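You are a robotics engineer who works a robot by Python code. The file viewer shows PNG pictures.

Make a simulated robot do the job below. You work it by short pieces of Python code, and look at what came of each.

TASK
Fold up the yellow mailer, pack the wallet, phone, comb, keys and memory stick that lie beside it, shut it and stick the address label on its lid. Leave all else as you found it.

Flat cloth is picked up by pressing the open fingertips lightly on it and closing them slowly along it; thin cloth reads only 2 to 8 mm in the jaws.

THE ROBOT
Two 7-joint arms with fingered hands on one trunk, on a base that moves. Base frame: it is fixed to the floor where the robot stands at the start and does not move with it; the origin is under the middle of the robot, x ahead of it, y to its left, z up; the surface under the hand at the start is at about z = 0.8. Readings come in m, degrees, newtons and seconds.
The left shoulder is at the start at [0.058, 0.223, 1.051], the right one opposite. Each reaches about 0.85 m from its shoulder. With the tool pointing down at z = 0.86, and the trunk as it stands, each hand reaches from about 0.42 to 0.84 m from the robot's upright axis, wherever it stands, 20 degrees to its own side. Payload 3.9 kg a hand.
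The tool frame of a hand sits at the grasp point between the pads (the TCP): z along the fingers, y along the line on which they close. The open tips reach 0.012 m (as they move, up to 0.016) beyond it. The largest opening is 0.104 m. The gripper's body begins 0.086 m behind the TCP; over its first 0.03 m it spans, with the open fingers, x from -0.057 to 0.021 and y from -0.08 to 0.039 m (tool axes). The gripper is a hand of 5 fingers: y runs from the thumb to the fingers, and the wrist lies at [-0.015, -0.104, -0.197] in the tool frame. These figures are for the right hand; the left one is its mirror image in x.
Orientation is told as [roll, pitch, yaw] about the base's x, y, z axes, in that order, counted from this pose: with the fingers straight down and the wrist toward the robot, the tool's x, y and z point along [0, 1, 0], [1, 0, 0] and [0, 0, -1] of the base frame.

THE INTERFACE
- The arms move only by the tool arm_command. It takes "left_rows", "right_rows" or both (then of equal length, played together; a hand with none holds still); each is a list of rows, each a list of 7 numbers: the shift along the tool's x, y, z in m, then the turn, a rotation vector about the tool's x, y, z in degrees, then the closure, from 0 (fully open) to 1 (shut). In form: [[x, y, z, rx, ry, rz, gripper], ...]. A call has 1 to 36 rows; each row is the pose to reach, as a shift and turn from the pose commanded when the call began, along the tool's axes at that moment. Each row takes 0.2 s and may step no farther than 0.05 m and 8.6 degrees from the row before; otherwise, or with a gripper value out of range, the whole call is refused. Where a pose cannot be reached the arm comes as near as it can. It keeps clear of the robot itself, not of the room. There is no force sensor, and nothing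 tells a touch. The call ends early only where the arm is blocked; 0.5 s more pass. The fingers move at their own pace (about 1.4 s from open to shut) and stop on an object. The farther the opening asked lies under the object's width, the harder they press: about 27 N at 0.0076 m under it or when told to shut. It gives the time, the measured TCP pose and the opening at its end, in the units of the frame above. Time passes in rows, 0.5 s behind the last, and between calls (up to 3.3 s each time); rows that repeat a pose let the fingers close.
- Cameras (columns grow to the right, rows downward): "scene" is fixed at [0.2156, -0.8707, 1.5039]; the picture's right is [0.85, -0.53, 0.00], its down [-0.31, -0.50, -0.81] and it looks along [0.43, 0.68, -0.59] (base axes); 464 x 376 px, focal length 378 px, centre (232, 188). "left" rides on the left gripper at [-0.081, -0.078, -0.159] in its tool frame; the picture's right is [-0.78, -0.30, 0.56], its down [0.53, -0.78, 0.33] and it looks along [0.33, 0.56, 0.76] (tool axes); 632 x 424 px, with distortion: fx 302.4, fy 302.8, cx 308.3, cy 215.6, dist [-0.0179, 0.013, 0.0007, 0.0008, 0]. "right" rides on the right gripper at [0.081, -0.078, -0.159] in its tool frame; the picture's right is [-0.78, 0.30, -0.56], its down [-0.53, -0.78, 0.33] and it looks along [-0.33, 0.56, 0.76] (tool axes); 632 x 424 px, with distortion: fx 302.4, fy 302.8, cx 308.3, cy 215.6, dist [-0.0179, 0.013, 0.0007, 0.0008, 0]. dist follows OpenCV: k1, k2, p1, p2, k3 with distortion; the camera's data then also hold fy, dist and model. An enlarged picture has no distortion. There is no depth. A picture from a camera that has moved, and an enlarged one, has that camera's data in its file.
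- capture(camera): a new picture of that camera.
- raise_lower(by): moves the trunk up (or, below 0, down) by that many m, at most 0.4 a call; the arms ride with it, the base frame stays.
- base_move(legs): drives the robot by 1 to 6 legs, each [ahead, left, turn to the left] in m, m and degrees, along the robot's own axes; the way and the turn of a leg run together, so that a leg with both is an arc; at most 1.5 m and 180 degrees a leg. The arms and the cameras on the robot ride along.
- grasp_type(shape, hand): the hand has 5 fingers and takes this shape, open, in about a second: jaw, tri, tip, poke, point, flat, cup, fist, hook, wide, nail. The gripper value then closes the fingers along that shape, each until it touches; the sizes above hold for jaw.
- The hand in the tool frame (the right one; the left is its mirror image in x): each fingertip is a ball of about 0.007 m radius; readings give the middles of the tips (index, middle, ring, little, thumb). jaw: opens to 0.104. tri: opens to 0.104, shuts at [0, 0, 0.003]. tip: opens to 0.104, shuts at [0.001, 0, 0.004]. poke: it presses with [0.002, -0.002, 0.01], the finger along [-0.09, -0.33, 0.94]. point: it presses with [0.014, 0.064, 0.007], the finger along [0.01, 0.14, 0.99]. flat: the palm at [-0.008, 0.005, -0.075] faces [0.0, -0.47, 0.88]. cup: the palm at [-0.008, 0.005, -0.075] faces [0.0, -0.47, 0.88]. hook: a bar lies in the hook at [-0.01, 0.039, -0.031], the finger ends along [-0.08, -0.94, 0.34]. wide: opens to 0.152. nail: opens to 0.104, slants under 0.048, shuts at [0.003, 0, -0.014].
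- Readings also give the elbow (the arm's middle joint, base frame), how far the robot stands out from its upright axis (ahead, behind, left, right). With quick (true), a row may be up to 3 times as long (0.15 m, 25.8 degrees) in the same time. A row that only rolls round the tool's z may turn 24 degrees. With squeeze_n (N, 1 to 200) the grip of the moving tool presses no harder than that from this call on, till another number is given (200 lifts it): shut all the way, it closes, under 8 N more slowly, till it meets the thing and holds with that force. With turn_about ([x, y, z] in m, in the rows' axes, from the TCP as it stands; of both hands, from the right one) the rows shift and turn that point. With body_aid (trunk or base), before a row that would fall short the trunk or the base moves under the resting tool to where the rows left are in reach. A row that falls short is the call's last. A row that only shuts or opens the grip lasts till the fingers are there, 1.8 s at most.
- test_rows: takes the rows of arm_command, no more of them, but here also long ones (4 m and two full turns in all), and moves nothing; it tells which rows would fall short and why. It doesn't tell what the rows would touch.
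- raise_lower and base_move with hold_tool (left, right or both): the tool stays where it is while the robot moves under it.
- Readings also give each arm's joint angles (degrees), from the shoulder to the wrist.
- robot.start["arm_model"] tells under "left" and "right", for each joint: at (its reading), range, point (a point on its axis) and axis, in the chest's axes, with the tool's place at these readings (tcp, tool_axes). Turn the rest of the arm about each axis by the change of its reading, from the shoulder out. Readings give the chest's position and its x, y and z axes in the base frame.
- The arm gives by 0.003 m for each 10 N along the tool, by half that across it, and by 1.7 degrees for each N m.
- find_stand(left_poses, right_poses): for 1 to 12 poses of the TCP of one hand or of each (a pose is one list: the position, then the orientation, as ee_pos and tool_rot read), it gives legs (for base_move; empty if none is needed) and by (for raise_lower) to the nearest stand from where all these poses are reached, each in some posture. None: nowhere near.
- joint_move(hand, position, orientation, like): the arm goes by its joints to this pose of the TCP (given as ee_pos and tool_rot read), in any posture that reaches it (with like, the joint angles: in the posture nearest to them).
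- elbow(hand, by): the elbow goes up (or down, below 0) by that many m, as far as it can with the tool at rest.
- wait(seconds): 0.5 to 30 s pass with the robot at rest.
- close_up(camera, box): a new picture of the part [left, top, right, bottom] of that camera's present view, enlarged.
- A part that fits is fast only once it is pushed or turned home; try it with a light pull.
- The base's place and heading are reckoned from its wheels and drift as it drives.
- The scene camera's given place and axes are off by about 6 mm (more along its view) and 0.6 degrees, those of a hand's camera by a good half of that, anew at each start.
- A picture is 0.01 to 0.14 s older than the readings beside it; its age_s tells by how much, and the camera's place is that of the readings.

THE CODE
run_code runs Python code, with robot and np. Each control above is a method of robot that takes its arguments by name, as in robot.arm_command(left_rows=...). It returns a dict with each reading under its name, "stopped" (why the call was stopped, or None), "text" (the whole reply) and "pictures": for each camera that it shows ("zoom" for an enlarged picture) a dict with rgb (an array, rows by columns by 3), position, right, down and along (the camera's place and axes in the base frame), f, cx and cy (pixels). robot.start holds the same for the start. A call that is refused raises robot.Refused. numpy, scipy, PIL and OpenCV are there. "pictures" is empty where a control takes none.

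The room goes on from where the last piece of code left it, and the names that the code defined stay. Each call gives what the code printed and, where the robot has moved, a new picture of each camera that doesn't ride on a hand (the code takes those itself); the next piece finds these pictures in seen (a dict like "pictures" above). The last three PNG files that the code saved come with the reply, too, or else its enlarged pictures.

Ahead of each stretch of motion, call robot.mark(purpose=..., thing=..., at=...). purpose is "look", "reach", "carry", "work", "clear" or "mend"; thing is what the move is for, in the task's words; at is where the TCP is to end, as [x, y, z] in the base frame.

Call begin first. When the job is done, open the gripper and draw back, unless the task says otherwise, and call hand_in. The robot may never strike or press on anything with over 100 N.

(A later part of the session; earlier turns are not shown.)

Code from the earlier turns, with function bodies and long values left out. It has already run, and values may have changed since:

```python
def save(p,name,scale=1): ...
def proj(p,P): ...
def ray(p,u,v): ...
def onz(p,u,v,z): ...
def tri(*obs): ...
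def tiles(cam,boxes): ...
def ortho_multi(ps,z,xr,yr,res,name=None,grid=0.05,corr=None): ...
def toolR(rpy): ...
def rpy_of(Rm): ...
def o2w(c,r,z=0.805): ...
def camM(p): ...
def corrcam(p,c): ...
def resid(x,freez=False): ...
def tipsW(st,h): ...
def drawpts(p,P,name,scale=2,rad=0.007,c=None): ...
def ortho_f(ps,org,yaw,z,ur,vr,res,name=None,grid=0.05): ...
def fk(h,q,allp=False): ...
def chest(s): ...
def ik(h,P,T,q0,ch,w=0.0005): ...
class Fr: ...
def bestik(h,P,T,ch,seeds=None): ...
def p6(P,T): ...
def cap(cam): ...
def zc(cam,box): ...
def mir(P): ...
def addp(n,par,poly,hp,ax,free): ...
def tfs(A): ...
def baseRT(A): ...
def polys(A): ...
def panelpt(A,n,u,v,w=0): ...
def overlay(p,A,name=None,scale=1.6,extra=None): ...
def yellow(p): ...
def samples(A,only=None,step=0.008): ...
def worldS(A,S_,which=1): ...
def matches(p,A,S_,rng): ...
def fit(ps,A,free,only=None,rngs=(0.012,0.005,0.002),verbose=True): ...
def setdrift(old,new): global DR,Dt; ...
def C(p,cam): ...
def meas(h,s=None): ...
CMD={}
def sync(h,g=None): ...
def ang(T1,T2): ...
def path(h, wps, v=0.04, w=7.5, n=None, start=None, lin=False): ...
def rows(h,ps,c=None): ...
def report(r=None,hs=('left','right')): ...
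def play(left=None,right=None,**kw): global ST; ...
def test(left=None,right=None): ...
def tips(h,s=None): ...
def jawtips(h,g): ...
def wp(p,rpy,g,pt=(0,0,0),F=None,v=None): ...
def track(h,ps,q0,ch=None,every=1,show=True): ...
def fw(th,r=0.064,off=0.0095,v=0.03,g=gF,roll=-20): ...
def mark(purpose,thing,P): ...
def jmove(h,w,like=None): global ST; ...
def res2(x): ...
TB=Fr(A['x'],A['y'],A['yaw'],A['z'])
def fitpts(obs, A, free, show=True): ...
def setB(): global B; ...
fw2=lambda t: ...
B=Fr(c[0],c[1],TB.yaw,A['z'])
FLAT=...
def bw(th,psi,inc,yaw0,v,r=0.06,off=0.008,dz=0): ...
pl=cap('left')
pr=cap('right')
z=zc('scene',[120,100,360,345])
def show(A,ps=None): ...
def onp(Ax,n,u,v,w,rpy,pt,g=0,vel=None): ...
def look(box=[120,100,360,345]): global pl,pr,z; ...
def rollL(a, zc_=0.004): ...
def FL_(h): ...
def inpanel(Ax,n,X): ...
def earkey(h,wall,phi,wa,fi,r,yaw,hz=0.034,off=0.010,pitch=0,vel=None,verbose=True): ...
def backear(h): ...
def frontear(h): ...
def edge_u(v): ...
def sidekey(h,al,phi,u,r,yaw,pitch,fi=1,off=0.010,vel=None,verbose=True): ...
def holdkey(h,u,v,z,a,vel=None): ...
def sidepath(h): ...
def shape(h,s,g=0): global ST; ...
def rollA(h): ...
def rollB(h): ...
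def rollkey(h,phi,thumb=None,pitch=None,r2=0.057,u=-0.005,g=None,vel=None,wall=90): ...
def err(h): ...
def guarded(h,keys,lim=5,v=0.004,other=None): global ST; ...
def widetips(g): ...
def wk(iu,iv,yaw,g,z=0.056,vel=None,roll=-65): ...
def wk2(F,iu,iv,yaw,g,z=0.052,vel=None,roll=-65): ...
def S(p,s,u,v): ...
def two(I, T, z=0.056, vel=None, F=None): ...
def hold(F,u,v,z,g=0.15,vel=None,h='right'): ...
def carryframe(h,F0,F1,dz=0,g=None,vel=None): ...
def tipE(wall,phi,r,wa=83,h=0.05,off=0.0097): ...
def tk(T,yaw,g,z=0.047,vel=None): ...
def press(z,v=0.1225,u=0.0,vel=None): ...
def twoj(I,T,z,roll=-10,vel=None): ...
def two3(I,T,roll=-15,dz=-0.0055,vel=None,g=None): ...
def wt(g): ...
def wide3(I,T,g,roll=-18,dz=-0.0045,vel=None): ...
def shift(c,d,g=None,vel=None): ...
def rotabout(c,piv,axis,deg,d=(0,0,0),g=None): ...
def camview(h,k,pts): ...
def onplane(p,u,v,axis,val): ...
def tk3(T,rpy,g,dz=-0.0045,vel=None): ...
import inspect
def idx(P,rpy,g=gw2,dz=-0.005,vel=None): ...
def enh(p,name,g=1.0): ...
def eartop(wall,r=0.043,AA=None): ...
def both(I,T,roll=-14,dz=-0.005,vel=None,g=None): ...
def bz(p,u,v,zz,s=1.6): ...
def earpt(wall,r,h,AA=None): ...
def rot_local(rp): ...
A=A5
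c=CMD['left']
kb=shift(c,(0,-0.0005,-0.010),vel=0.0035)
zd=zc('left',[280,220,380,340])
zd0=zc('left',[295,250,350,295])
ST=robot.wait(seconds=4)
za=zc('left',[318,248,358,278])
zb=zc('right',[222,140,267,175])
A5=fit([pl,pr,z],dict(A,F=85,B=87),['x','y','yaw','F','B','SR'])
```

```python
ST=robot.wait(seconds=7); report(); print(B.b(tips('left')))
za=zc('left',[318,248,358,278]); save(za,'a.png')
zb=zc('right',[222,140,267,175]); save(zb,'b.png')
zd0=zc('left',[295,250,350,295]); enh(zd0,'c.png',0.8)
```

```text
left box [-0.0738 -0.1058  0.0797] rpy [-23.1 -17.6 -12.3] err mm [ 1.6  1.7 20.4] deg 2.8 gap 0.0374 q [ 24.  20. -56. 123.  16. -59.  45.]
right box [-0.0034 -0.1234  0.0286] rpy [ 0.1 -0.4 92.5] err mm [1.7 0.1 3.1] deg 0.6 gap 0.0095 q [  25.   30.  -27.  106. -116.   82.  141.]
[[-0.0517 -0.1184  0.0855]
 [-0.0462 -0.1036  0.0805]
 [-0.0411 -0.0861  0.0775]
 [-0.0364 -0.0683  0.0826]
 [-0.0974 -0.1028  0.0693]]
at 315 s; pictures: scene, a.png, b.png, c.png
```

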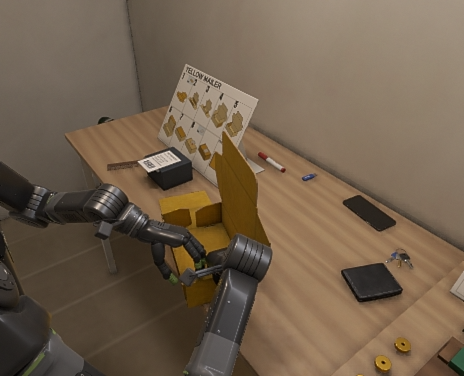

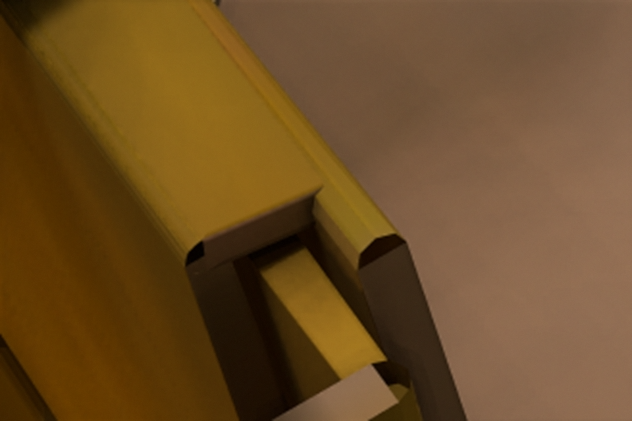

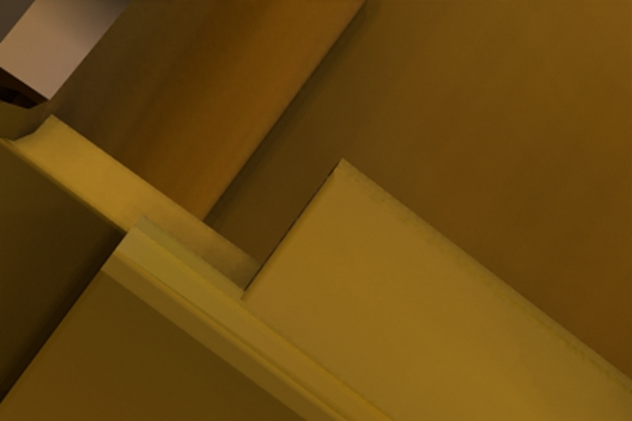

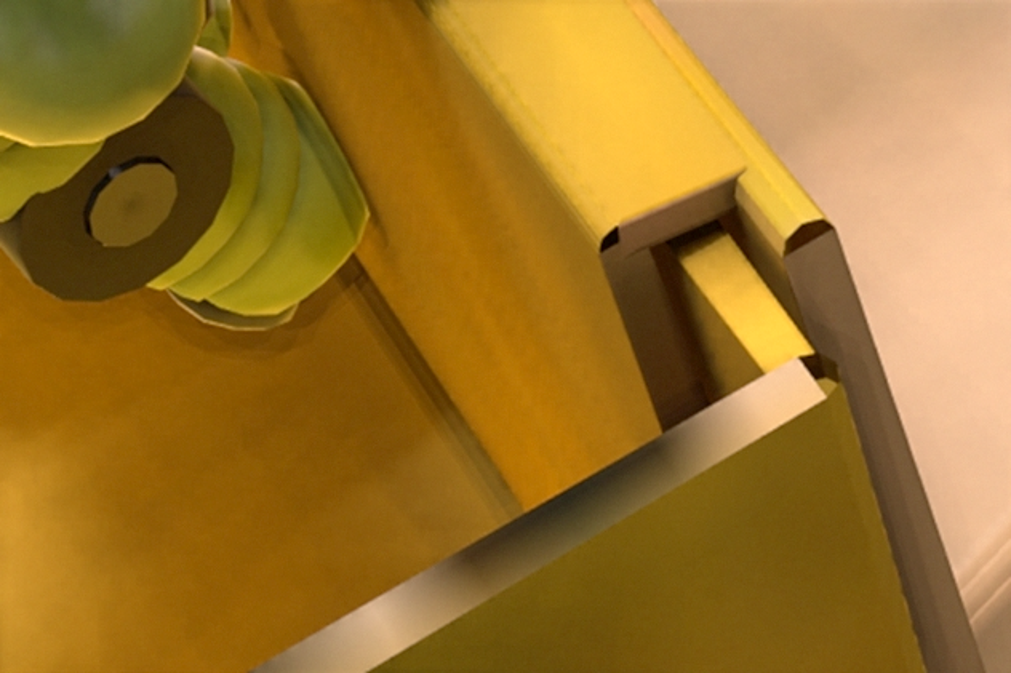

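```python
c=CMD['left']; g3=1-0.0275/0.152
ka=shift(c,(0,-0.0005,0.0125),vel=0.005)
kb=(ka[0]+ka[1]@np.array([0,0.0042,0]),ka[1],g3)
mark('work','mailer front wall',kb[0])
p=path('left',[ka]); p+=[(kb[0],kb[1],c[2]),kb,kb]
r=play(left=p)
print(B.b(tips('left')))
za=zc('left',[318,248,358,278]); save(za,'a.png')
zb=zc('right',[222,140,267,175]); save(zb,'b.png')
zd=zc('left',[280,220,380,340]); save(zd,'c.png')
look(); A5=fit([pl,pr,z],dict(A5,F=88),['x','y','yaw','F','B','SR'])
```

```text
["left joints allow a turn about the tool's z of: [50.0, -50.0]"]
t 316.8
left box [-0.0708 -0.1082  0.0832] rpy [-22.6 -15.9 -12.3] err mm [ 0.6  0.7 10.3] deg 1.1 gap 0.0213 q [ 26.  19. -56. 123.  17. -62.  45.]
right box [-0.0038 -0.1251  0.0284] rpy [ 0.2 -0.4 92.4] err mm [ 1.3 -1.6  2.9] deg 0.6 gap 0.0085 q [  26.   30.  -27.  106. -116.   82.  141.]
[[-0.0604 -0.1173  0.0863]
 [-0.0504 -0.1033  0.0816]
 [-0.049  -0.0866  0.0769]
 [-0.0452 -0.0696  0.0827]
 [-0.0841 -0.1072  0.0782]]
{'x': 0.5276, 'y': -0.2849, 'yaw': -13.6139, 'F': 88.6154, 'B': 89.7342, 'SR': 93.3483} n 241 med mm 0.49
at 317 s; pictures: scene, a.png, b.png, c.png
```

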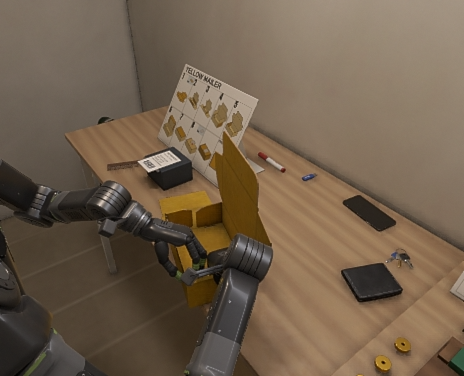

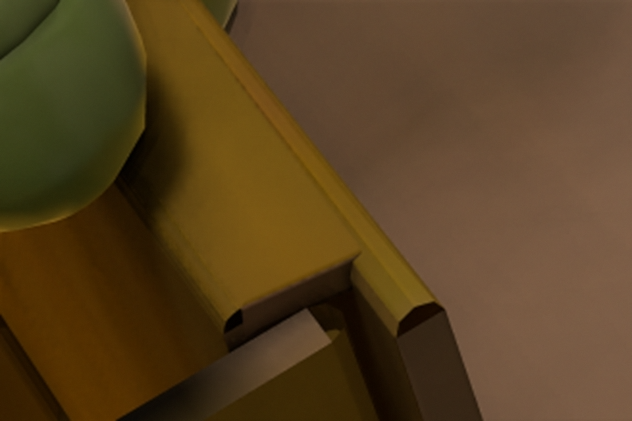

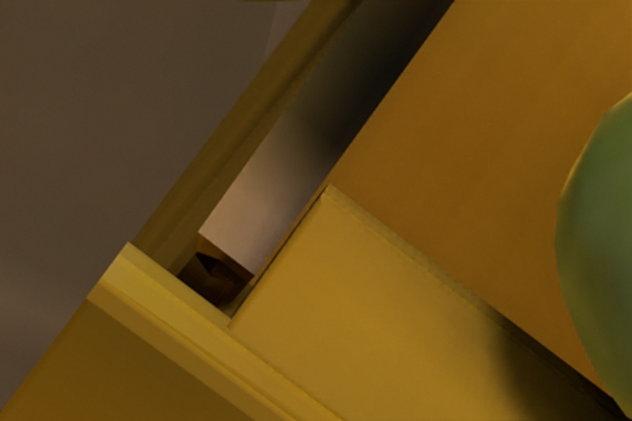

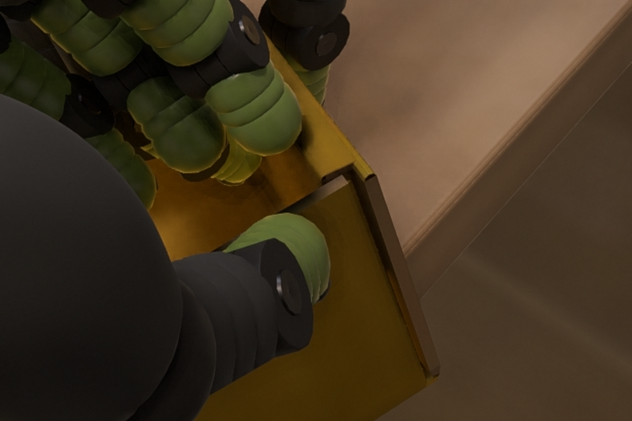

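```python
X,e=tri((za,234,318),(zb,327,187)); print(B.b(X),e)
A=dict(A5,SR=90,MR=81,IR=99); setB(); print(B.b(X)); print(B.b(tips('left'))); report()
zb2=zc('right',[200,100,330,210]); overlay(zb2,A,'a.png',extra=tips('left'))
za2=zc('left',[280,215,360,300]); overlay(za2,A,'b.png',extra=tips('left'))
```

```text
[-0.0745 -0.1213  0.0803] [0.001, 0.001]
[-0.0762 -0.1171  0.0803]
[[-0.0622 -0.113   0.0863]
 [-0.0523 -0.099   0.0816]
 [-0.0509 -0.0822  0.0769]
 [-0.0474 -0.0652  0.0827]
 [-0.086  -0.103   0.0782]]
left box [-0.0727 -0.104   0.0832] rpy [-22.6 -15.9 -11.9] err mm [ 0.6  0.7 10.3] deg 1.1 gap 0.0213 q [ 26.  19. -56. 123.  17. -62.  45.]
right box [-0.0055 -0.1204  0.0284] rpy [ 0.2 -0.4 92.8] err mm [ 1.3 -1.6  2.9] deg 0.6 gap 0.0085 q [  26.   30.  -27.  106. -116.   82.  141.]
at 317 s; pictures: a.png, b.png
```

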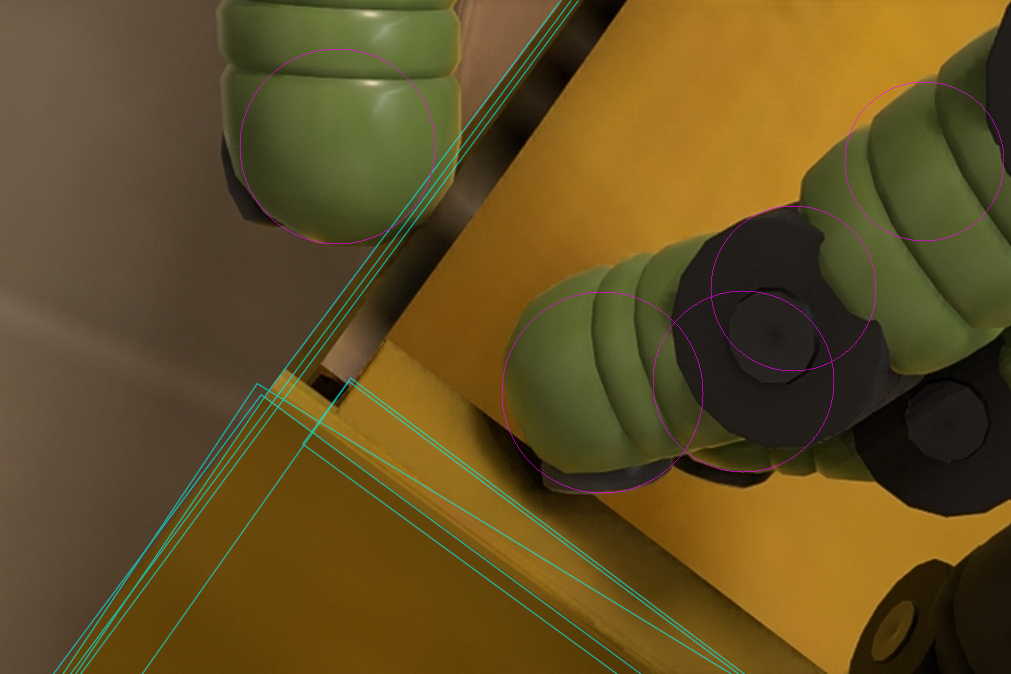

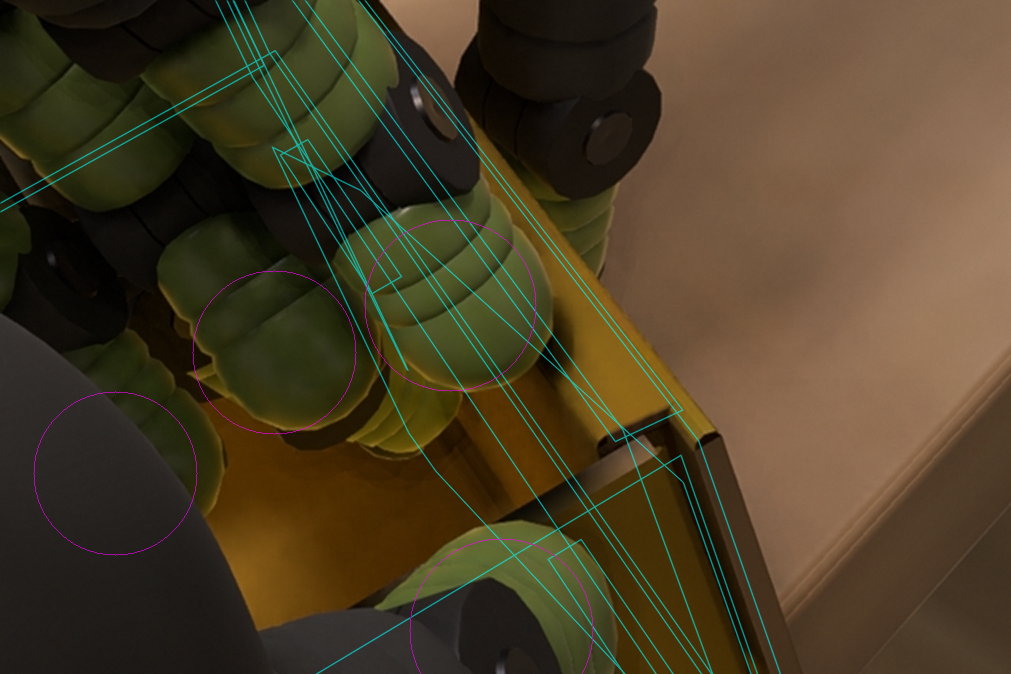

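```python
c=CMD['left']
ka=shift(c,(-0.001,-0.003,0.004),vel=0.005); kb=shift(c,(-0.001,-0.005,0.0),vel=0.005); kc=shift(c,(-0.001,-0.005,-0.0135),vel=0.004)
mark('work','mailer right roll-over rim',kc[0])
p=path('left',[ka,kb,kc],lin=True); p+=[p[-1]]*3
r=play(left=p)
print(B.b(tips('left')))
za=zc('left',[318,248,358,278]); save(za,'a.png')
zb=zc('right',[222,140,267,175]); save(zb,'b.png')
zd=zc('left',[280,220,380,340]); save(zd,'c.png')
```

```text
["left joints allow a turn about the tool's z of: [50.0, -50.0]"]
t 319.0
left box [-0.0751 -0.1105  0.0793] rpy [-23.  -18.  -11.7] err mm [-0.8 -0.7 19.9] deg 3.1 gap 0.0291 q [ 24.  19. -57. 122.  14. -59.  45.]
right box [-0.0059 -0.1206  0.0281] rpy [ 0.1 -0.2 92.7] err mm [ 1.  -1.8  2.6] deg 0.6 gap 0.0084 q [  26.   30.  -27.  106. -116.   82.  141.]
[[-0.0558 -0.1224  0.0847]
 [-0.0525 -0.1052  0.0783]
 [-0.0467 -0.0905  0.0752]
 [-0.0428 -0.0723  0.0823]
 [-0.0951 -0.1077  0.0704]]
at 319 s; pictures: scene, a.png, b.png, c.png
```

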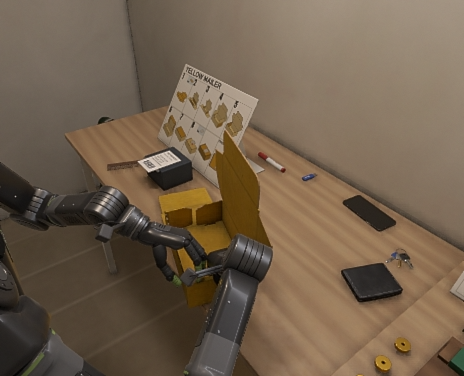

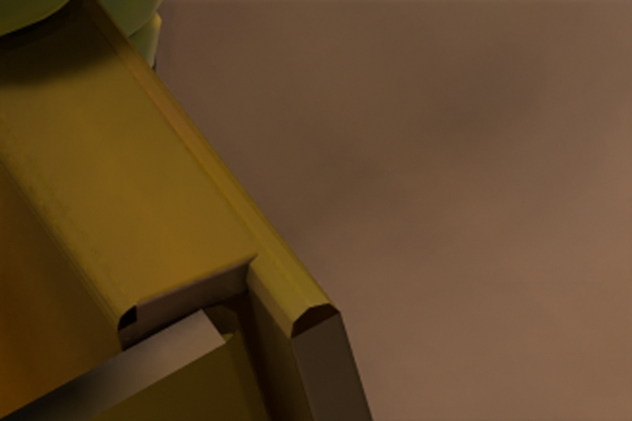

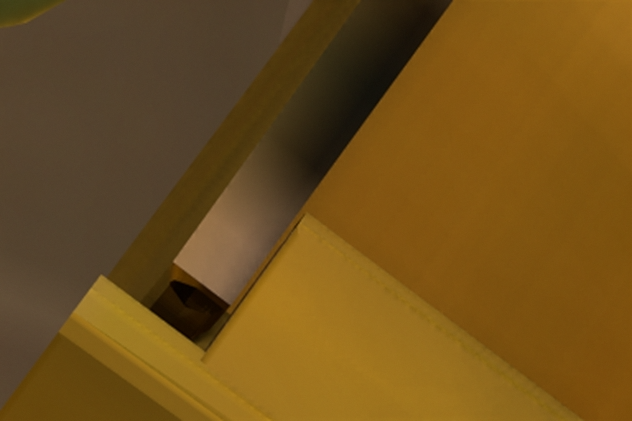

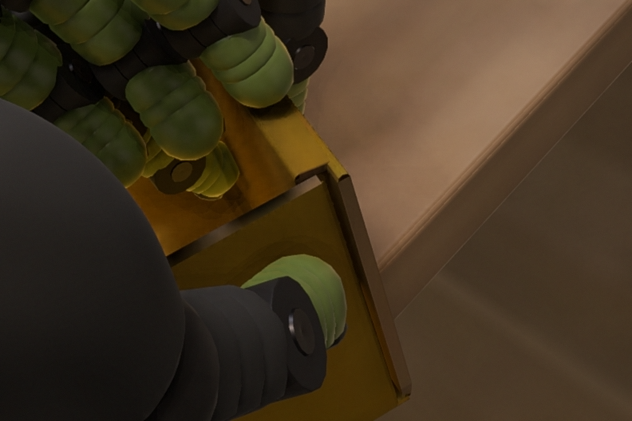

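```python
c=CMD['left']
ka=shift(c,(0,0.001,0.011),vel=0.006); kb=shift(c,(0,0.0036,0.011),vel=0.005); kc=shift(c,(0,0.0036,-0.001),vel=0.004)
mark('work','mailer right roll-over rim',kc[0])
p=path('left',[ka,kb,kc],lin=True); p+=[p[-1]]*3
r=play(left=p)
print(B.b(tips('left')))
za=zc('left',[318,248,358,278]); save(za,'a.png')
zb=zc('right',[222,140,267,175]); save(zb,'b.png')
zd=zc('left',[280,220,380,340]); save(zd,'c.png')
```

```text
["left joints allow a turn about the tool's z of: [50.0, -60.0]"]
t 320.9
left box [-0.0741 -0.109   0.0791] rpy [-23.  -17.9 -12. ] err mm [ 0.2 -2.9 20.7] deg 3.1 gap 0.029 q [ 24.  19. -56. 122.  15. -59.  44.]
right box [-0.0057 -0.12    0.028 ] rpy [ 0.3  0.  92.7] err mm [ 1.1 -1.2  2.5] deg 0.6 gap 0.0085 q [  26.   30.  -27.  106. -116.   83.  142.]
[[-0.0549 -0.121   0.0844]
 [-0.0505 -0.1047  0.0778]
 [-0.0457 -0.0892  0.0749]
 [-0.0416 -0.071   0.0821]
 [-0.0941 -0.1062  0.0702]]
at 321 s; pictures: scene, a.png, b.png, c.png
```

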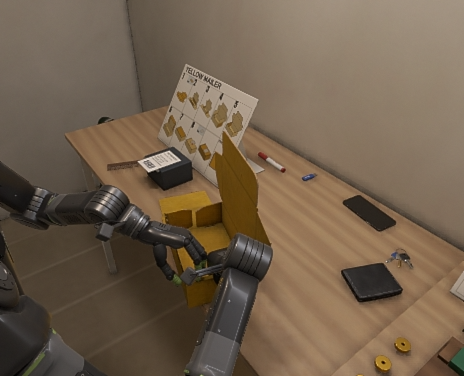

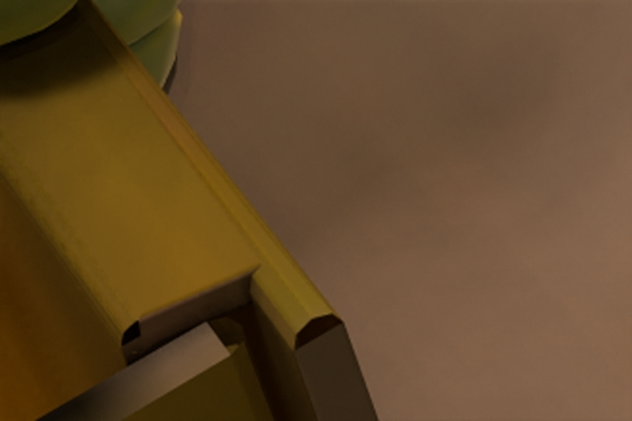

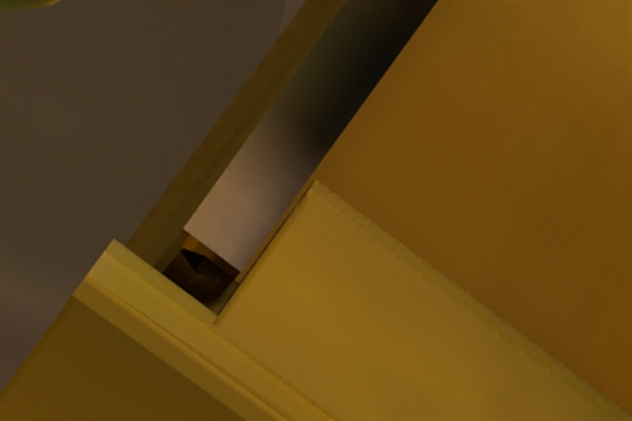

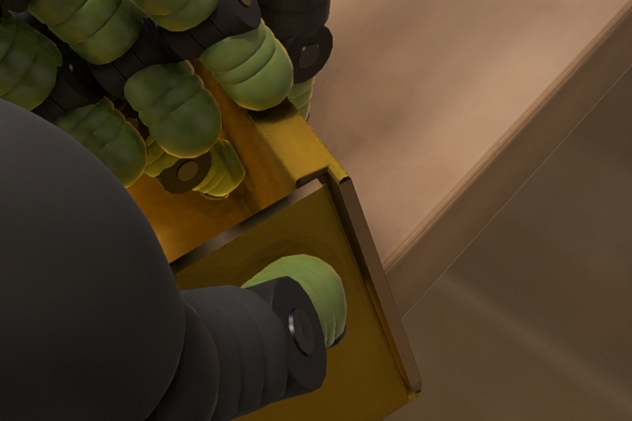

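```python
c=CMD['left']
ka=shift(c,(-0.003,0.0,0.027),vel=0.009)
mark('clear','mailer right roll-over rim',ka[0])
p=path('left',[ka],lin=True)
r=play(left=p)
print(B.b(tips('left')))
za=zc('left',[318,255,358,285]); save(za,'a.png')
zb=zc('right',[222,140,267,175]); save(zb,'b.png')
zd0=zc('left',[295,255,350,300]); enh(zd0,'c.png',0.8)
```

```text
["left joints allow a turn about the tool's z of: [230.0, -50.0]"]
t 322.2
left box [-0.0761 -0.1045  0.0922] rpy [-22.4 -15.6 -11.8] err mm [1.2 1.6 6.8] deg 0.7 gap 0.0289 q [ 27.  19. -56. 124.  18. -65.  46.]
right box [-0.0065 -0.1202  0.0281] rpy [ 0.1 -0.3 92.9] err mm [ 0.3 -1.4  2.6] deg 0.5 gap 0.0085 q [  26.   30.  -27.  106. -116.   83.  142.]
[[-0.0589 -0.115   0.0961]
 [-0.0526 -0.1001  0.0901]
 [-0.048  -0.0845  0.0873]
 [-0.0437 -0.0664  0.0947]
 [-0.0965 -0.1017  0.0841]]
at 322 s; pictures: scene, a.png, b.png, c.png
```

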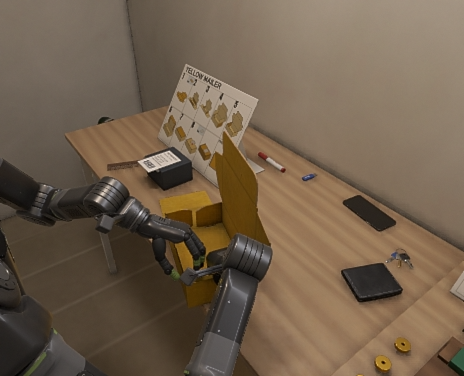

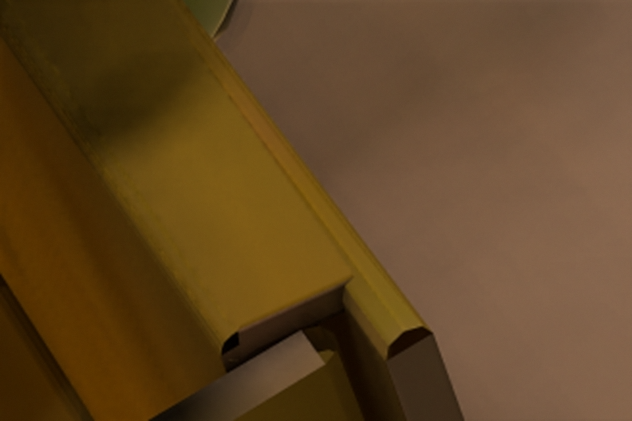

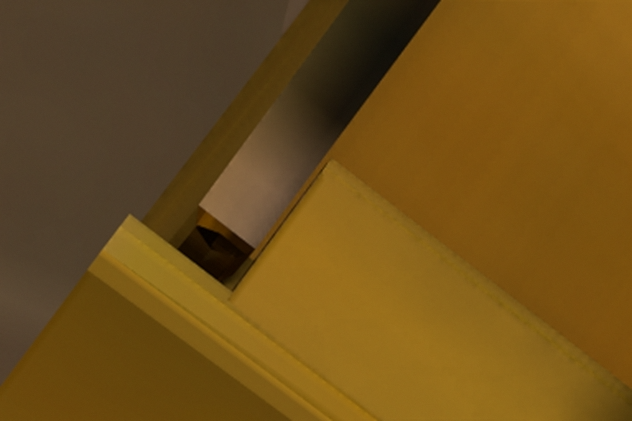

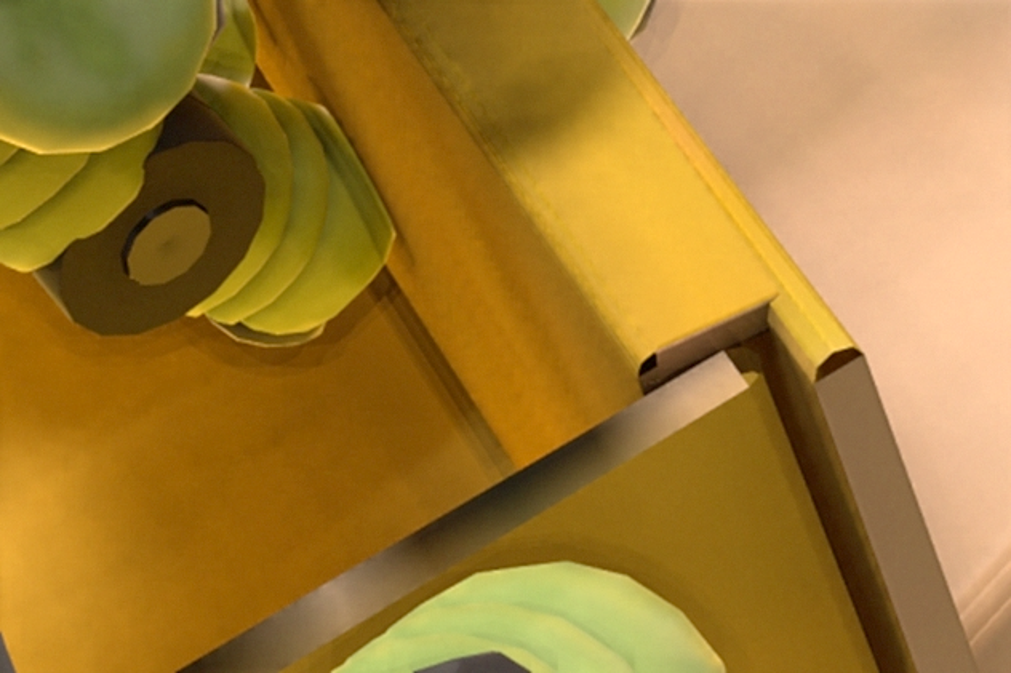

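```python
c=CMD['right']; k=(c[0]+B.R@np.array([0,0,0.0015]),c[1],0.84)
mark('clear','mailer right roll-over',k[0])
r=play(right=[k,k],squeeze_n=200)
print(B.b(tips('right')))
za=zc('left',[318,255,358,285]); save(za,'a.png')
zb=zc('right',[222,140,267,175]); save(zb,'b.png')
zd0=zc('left',[295,255,350,300]); enh(zd0,'c.png',0.8)
```

```text
["right joints allow a turn about the tool's z of: [40.0, -180.0]"]
t 323.1
left box [-0.0761 -0.1047  0.0921] rpy [-22.3 -15.7 -12. ] err mm [1.2 1.4 6.7] deg 0.8 gap 0.0286 q [ 27.  19. -56. 124.  18. -65.  46.]
right box [-0.0056 -0.1193  0.0285] rpy [ 0.  -0.3 92.9] err mm [ 1.3 -0.6  1.5] deg 0.5 gap 0.0147 q [  26.   30.  -27.  106. -116.   83.  142.]
[[-0.0123 -0.1041  0.0243]
 [ 0.0047 -0.1038  0.0255]
 [ 0.0202 -0.1039  0.0285]
 [ 0.0351 -0.1036  0.0394]
 [-0.0055 -0.1338  0.0252]]
at 323 s; pictures: scene, a.png, b.png, c.png
```

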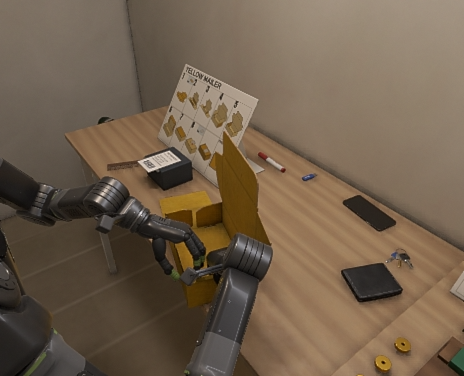

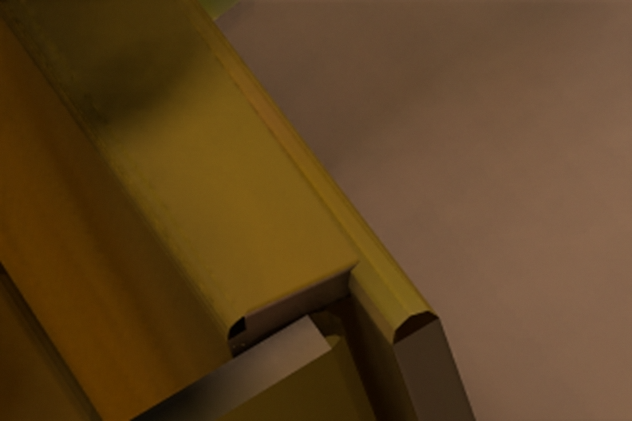

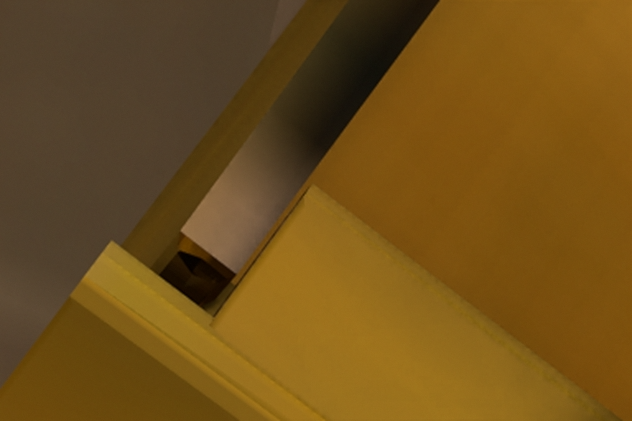

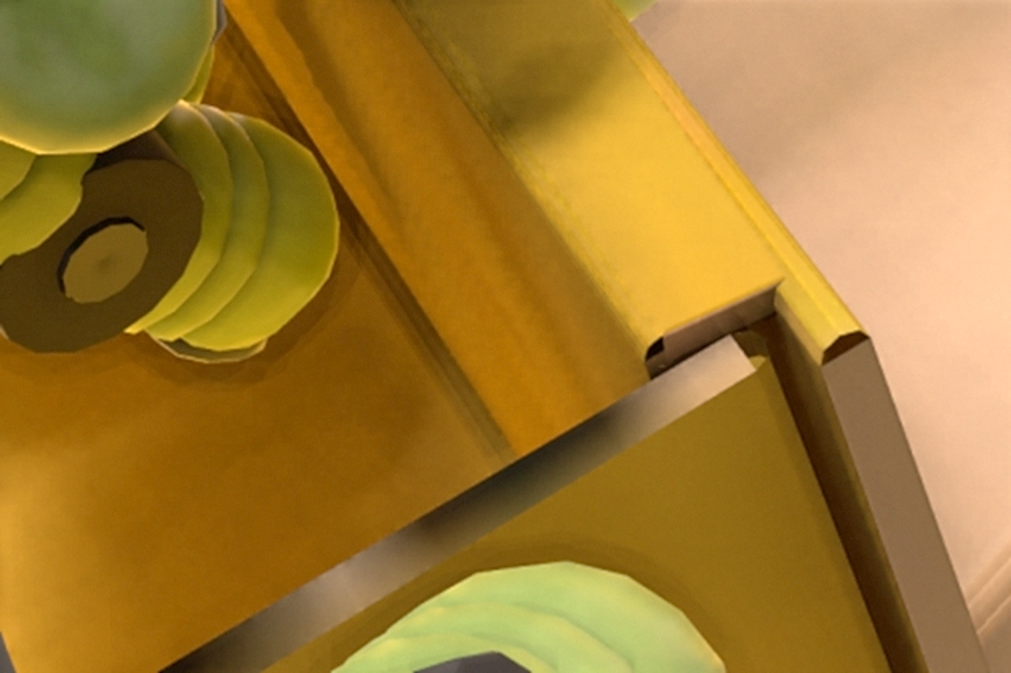

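```python
look(); A=fit([pl,pr,z],dict(A,F=90,B=90),['x','y','yaw','F','B']); setB()
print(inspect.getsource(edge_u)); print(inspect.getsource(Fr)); print(TB.__dict__); print(FLAT); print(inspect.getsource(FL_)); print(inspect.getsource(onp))
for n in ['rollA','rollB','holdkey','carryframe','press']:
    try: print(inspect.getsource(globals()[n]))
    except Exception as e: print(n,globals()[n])
print([edge_u(v) for v in (-0.125,0,0.125,0.2,0.29)])
print(ST['text'])
```

```text
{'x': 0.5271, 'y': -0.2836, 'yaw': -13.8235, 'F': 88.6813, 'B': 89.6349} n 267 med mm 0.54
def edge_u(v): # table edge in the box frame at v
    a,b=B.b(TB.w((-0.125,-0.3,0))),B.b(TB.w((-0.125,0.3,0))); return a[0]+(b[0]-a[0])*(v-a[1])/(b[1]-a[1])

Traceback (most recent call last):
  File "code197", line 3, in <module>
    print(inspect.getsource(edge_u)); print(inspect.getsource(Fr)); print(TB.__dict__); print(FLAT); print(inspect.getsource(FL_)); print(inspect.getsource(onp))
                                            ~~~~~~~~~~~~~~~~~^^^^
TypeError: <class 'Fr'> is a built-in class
at 323 s; pictures: 812_zoom.png
```

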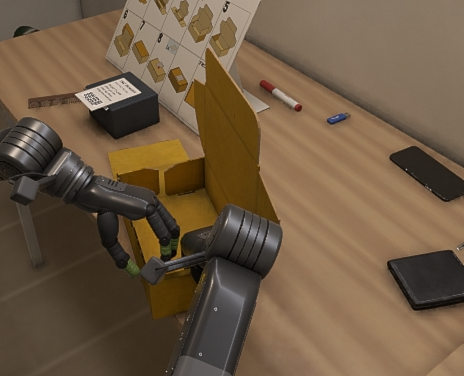

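```python
print(TB.__dict__); print(FLAT)
print([edge_u(v) for v in (-0.125,0,0.125,0.2,0.29)])
print(ST['text'])
```

```text
{'o': array([ 0.5678, -0.272 ,  0.8048]), 'yaw': np.float64(3.7448103671936215), 'R': array([[ 0.9979, -0.0653,  0.    ],
       [ 0.0653,  0.9979,  0.    ],
       [ 0.    ,  0.    ,  1.    ]])}
[[ 0.0112  0.0965 -0.0242]
 [-0.0103  0.1055 -0.0205]
 [-0.0319  0.0975 -0.0247]
 [-0.0556  0.0758 -0.036 ]
 [ 0.0404  0.0567 -0.0472]]
[np.float64(-0.04820742042867836), np.float64(-0.08778375519142335), np.float64(-0.12736008995416837), np.float64(-0.15110589081181536), np.float64(-0.17960085184099173)]
t: 323.1
left_ee_pos: [0.429, -0.3688, 0.8957]
left_tool_rot: [-22.3, -15.7, -25.6]
left_finger_gap: 0.0286
left_shape: wide
left_fingertips: [[-0.006, 0.0211, 0.0039], [0.0115, 0.0207, 0.0039], [0.0277, 0.0213, 0.0005], [0.0422, 0.0237, -0.013], [-0.0004, -0.0219, 0.0026]]
left_joint angles: [27.1, 18.8, -56.2, 124.3, 17.6, -64.8, 45.6]
left_elbow: [0.2151, 0.0226, 0.9081]
right_ee_pos: [0.4941, -0.3996, 0.8321]
right_tool_rot: [0.0, -0.3, 79.3]
right_finger_gap: 0.0147
right_shape: jaw
right_fingertips: [[0.006, 0.0155, 0.0043], [-0.011, 0.015, 0.0031], [-0.0265, 0.0141, 0.0001], [-0.0414, 0.0137, -0.0108], [0.0007, -0.0145, 0.0032]]
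right_joint angles: [25.6, 30.5, -26.7, 106.2, -116.2, 82.7, 141.5]
right_elbow: [0.2546, -0.6712, 0.9348]
right joints allow a turn about the tool's z of: [40.0, -180.0]
trunk travel left (down, up): [-0.304, 0.088]
robot x, y, heading: [0.0764, -0.3005, 4.1]
stands out: [0.476, 0.366, 0.384, 0.459]
chest position: [0.0538, -0.3033, 1.1903]
chest axes: [[0.9969, 0.0726, -0.0298], [-0.0726, 0.9974, 0.0007], [0.0298, 0.0015, 0.9996]]
at 323 s; pictures: none, as the robot has not moved
```

```python
zs=zc('scene',[165,175,245,235]); zr=zc('right',[300,0,480,130])
A5=fit([zs,pr,z,zr],dict(A,BL=80,FL=82),['BL','FL'],only=['BL','FL'])
overlay(zs,A5,'a.png'); overlay(zr,A5,'b.png')
B1=Fr(0.492,-0.285,8,A['z']); Bk=B; B=B1; print([round(edge_u(v),3) for v in (-0.125,0,0.125,0.2,0.29)])
Ak=A; A=dict(A,x=0.492,y=-0.285,yaw=8)
for a,k in [((0,0,-0.071,0.07,42,-20),dict(off=0.017,vel=0.012)),((10,2,-0.069,0.074,44,-20),{}),((25,6,-0.05,0.085,52,-19),{}),((45,10,-0.02,0.10,70,-17),{}),((68,15,0.0,0.115,85,-15),{}),((90,20,0.0,0.125,90,-15),{})]:
    kk=sidekey('left',*a,**k); print('   tcp',B.b(kk[0]),'wrist',B.b(kk[0]+kk[1]@np.array([0.015,-0.104,-0.197])),'world',np.round(kk[0],3))
A=Ak; B=Bk
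```

```text
{'BL': 79.7536, 'FL': 80.9025} n 49 med mm 0.69
[np.float64(-0.058), np.float64(-0.049), np.float64(-0.039), np.float64(-0.034), np.float64(-0.027)]
SL 0 0 clear [ 0.007  0.007  0.006  0.003 -0.001] r [0.061 0.07  0.092 0.126 0.069] u [-0.093 -0.071 -0.063 -0.065 -0.146] z [-0.017 -0.017 -0.016 -0.013 -0.009]
   tcp [-0.1464  0.249  -0.0723] wrist [-0.259   0.3706  0.0772] world [ 0.312 -0.059  0.731]
SL 10 2 clear [-0.002  0.     0.003  0.005 -0.008] r [0.065 0.074 0.096 0.13  0.077] u [-0.091 -0.069 -0.06  -0.061 -0.144] z [0.003 0.003 0.004 0.007 0.011]
   tcp [-0.1424  0.2561 -0.0524] wrist [-0.2508  0.3815  0.0972] world [ 0.315 -0.051  0.751]
IL 25 6 clear [-0.003 -0.     0.009  0.024 -0.002] r [0.081 0.085 0.103 0.134 0.1  ] u [-0.073 -0.05  -0.038 -0.035 -0.124] z [0.028 0.028 0.029 0.033 0.037]
   tcp [-0.1154  0.2736 -0.0262] wrist [-0.2036  0.4109  0.1262] world [ 0.34  -0.03   0.777]
IL 45 10 clear [0.001 0.    0.012 0.035 0.021] r [0.102 0.1   0.11  0.132 0.129] u [-0.044 -0.02  -0.003  0.011 -0.086] z [0.068 0.067 0.068 0.073 0.078]
   tcp [-0.0621  0.2865  0.0163] wrist [-0.1018  0.4392  0.1742] world [ 0.391 -0.01   0.82 ]
IL 68 15 clear [ 0.008 -0.     0.01   0.035  0.047] r [0.117 0.115 0.118 0.127 0.134] u [-0.022 -0.     0.021  0.042 -0.055] z [0.108 0.107 0.109 0.114 0.12 ]
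   tcp [-0.0187  0.2641  0.0598] wrist [-0.0169  0.4163  0.2232] world [ 0.437 -0.026  0.863]
IL 90 20 clear [ 0.009 -0.     0.009  0.033  0.055] r [0.123 0.125 0.124 0.121 0.119] u [-0.021  0.     0.022  0.045 -0.051] z [0.126 0.125 0.127 0.132 0.138]
   tcp [-0.0103  0.2154  0.0777] wrist [0.0047 0.3668 0.2411] world [ 0.452 -0.073  0.881]
at 323 s; pictures: a.png, b.png
```

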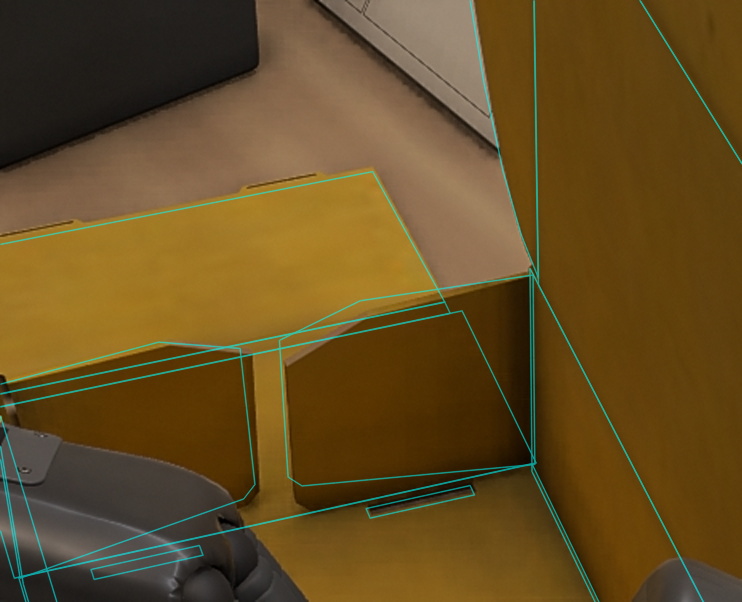

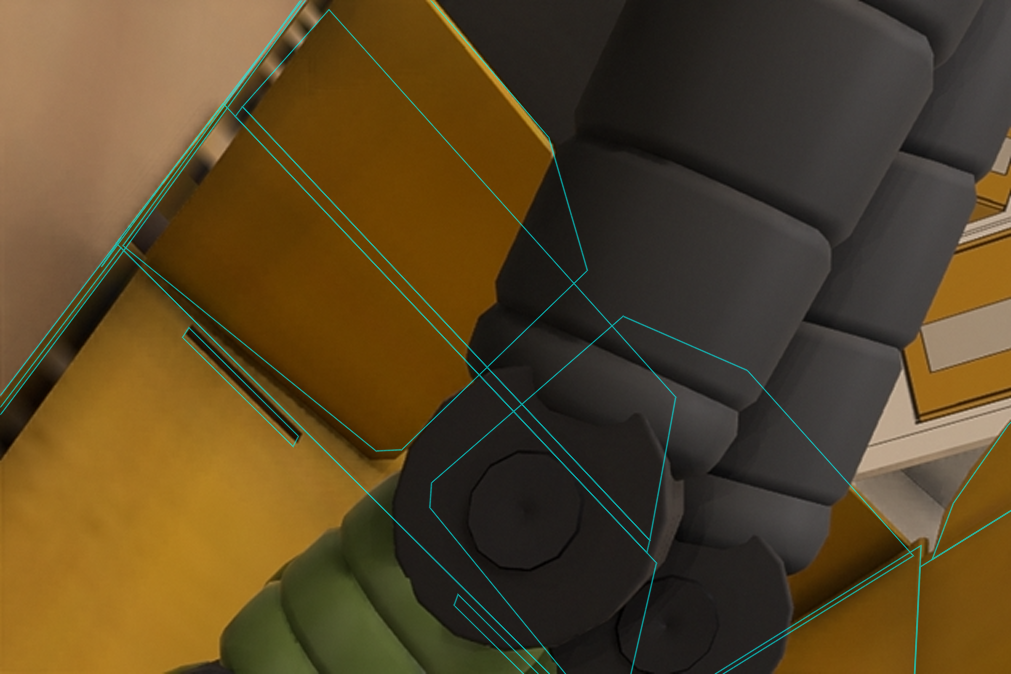

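```python
A5=fit([zs,pr,z,zr],dict(A,F=90.3,B=90,BL=88,FL=82),['BL','FL'],only=['BL','FL'],rngs=(0.005,0.003,0.0015))
overlay(zs,A5,'a.png')
A5b=fit([zs],dict(A,F=90.3,B=90,BL=88,FL=82),['BL','FL','x','y'],only=['BL','FL','IL','SL','base'],rngs=(0.005,0.003,0.0015))
overlay(zs,A5b,'b.png')
```

```text
{'BL': 81.3452, 'FL': 78.0608} n 44 med mm 0.81
{'BL': 90.982, 'FL': 84.1036, 'x': 0.5285, 'y': -0.2813} n 31 med mm 0.11
at 323 s; pictures: a.png, b.png
```

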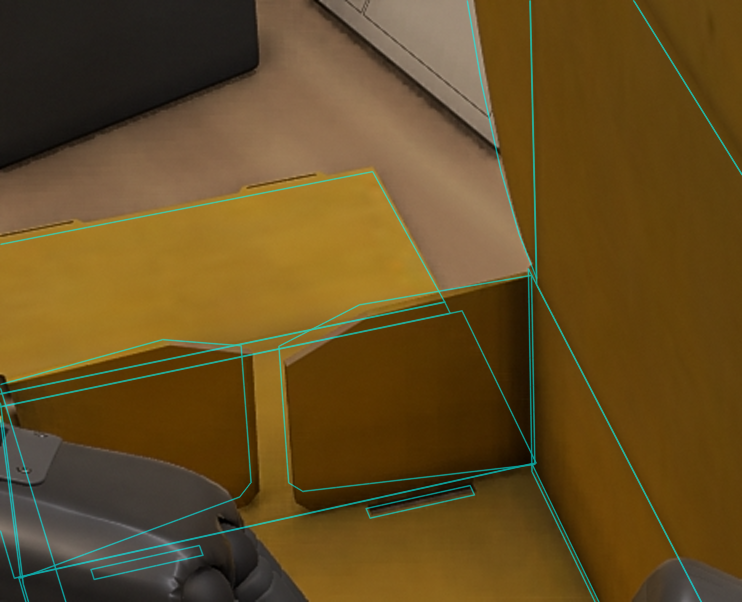

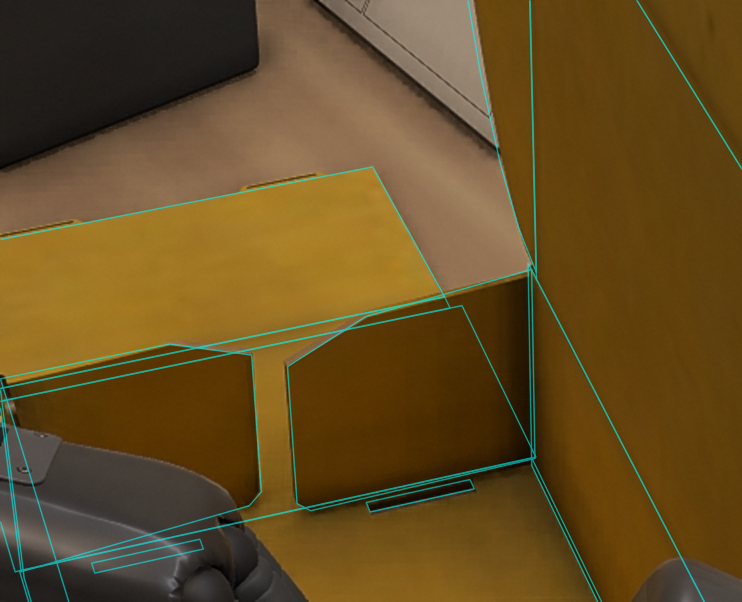

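```python
A=dict(A,F=90.3,B=90,BL=89,FL=83,SR=90,MR=82,IR=98); setB(); report()
B0=B; B1=Fr(0.492,-0.285,8,A['z'])
c=CMD['right']; pb=B.b(c[0])
kp=wp((pb[0],-0.1228,pb[2]),(0,0,91.5),1.0)
CMDk=dict(CMD); CMD['right']=kp[:3]
ks=[carryframe('right',B0,Fr(B0.o[0]+(B1.o[0]-B0.o[0])*s,B0.o[1]+(B1.o[1]-B0.o[1])*s,B0.yaw+(B1.yaw-B0.yaw)*s,A['z'])) for s in (0.08,0.25,0.45,0.65,0.83,0.95,1.0)]
CMD.update(CMDk)
pR=[(kp[0],kp[1],c[2]),kp,kp,kp]+ks
cl=CMD['left']
k1=shift(cl,(-0.004,0.02,0.022),vel=0.03)
k2=wp((-0.05,0.10,0.125),(-22,-12,-38),cl[2],F=B1,v=0.04)
k3=wp((-0.025,0.150,0.100),(-22,-10,-50),cl[2],widetips(cl[2])[0],F=B1,v=0.03)
pL=path('left',[k1,k2,k3],n=len(pR))
test(left=pL,right=pR)
for k in pL: print(np.round(B0.b(k[0]),3),np.round(B1.b(k[0]),3))
```

```text
left box [-0.0749 -0.1061  0.0921] rpy [-22.3 -15.7 -11.8] err mm [1.2 1.4 6.7] deg 0.8 gap 0.0286 q [ 27.  19. -56. 124.  18. -65.  46.]
right box [-0.0044 -0.1205  0.0285] rpy [-0.  -0.3 93.1] err mm [ 1.3 -0.6  1.5] deg 0.5 gap 0.0147 q [  26.   30.  -27.  106. -116.   83.  142.]
11 rows: every row is in reach
left fingertips at the last pose, as now bent (base frame): [[0.447, -0.14, 0.907], [0.459, -0.129, 0.901], [0.47, -0.117, 0.897], [0.483, -0.104, 0.904], [0.42, -0.107, 0.898]]
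right fingertips at the last pose, as now bent (base frame): [[0.496, -0.394, 0.828], [0.513, -0.391, 0.829], [0.529, -0.39, 0.832], [0.544, -0.387, 0.843], [0.506, -0.422, 0.829]]
[-0.079 -0.095  0.103] [-0.073 -0.062  0.103]
[-0.083 -0.077  0.11 ] [-0.07  -0.045  0.11 ]
[-0.088 -0.053  0.115] [-0.067 -0.02   0.115]
[-0.095 -0.025  0.119] [-0.063  0.009  0.119]
[-0.103  0.005  0.122] [-0.059  0.039  0.122]
[-0.11   0.034  0.124] [-0.054  0.069  0.124]
[-0.116  0.059  0.125] [-0.051  0.095  0.125]
[-0.121  0.081  0.123] [-0.047  0.116  0.123]
[-0.124  0.101  0.117] [-0.043  0.136  0.117]
[-0.126  0.119  0.108] [-0.038  0.154  0.108]
[-0.128  0.136  0.097] [-0.033  0.17   0.097]
at 323 s; pictures: scene
```

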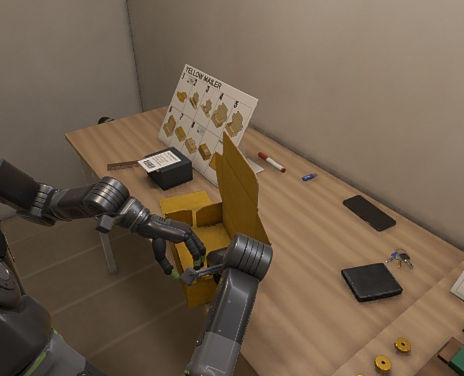

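```python
mark('carry','mailer',ks[-1][0])
r=play(left=pL,right=pR,squeeze_n=22)
look([120,100,360,345])
best=None
for yw in (8,5,2):
    pv=B1.w((-0.005,-0.122,0)); x=pv[0]+0.005-0.122*np.sin(np.radians(yw)); y=pv[1]+0.122*np.cos(np.radians(yw))
    A5=fit([pl,pr,z],dict(A,x=x,y=y,yaw=yw),['x','y','yaw'])
show(A5)
```

```text
["left joints allow a turn about the tool's z of: [180.0, -150.0]", "right joints allow a turn about the tool's z of: [70.0, -320.0]"]
t 326.6
left box [-0.1256  0.1375  0.1001] rpy [-22.5 -11.1 -28. ] err mm [2.1 1.5 2.8] deg 1.2 gap 0.0286 q [ 27.  61. -38. 118.  91. -49.  -8.]
right box [ 0.0085 -0.1251  0.0286] rpy [  0.1  -0.1 113. ] err mm [1.9 0.7 1.6] deg 0.3 gap 0.0023 q [  33.   30.  -30.   95. -105.   90.  121.]
{'x': 0.4954, 'y': -0.2832, 'yaw': 5.9481} n 105 med mm 1.53
{'x': 0.4992, 'y': -0.2884, 'yaw': 2.7371} n 124 med mm 1.41
{'x': 0.511, 'y': -0.2873, 'yaw': -1.4272} n 207 med mm 1.33
at 327 s; pictures: scene, a.png, b.png, c.png
```

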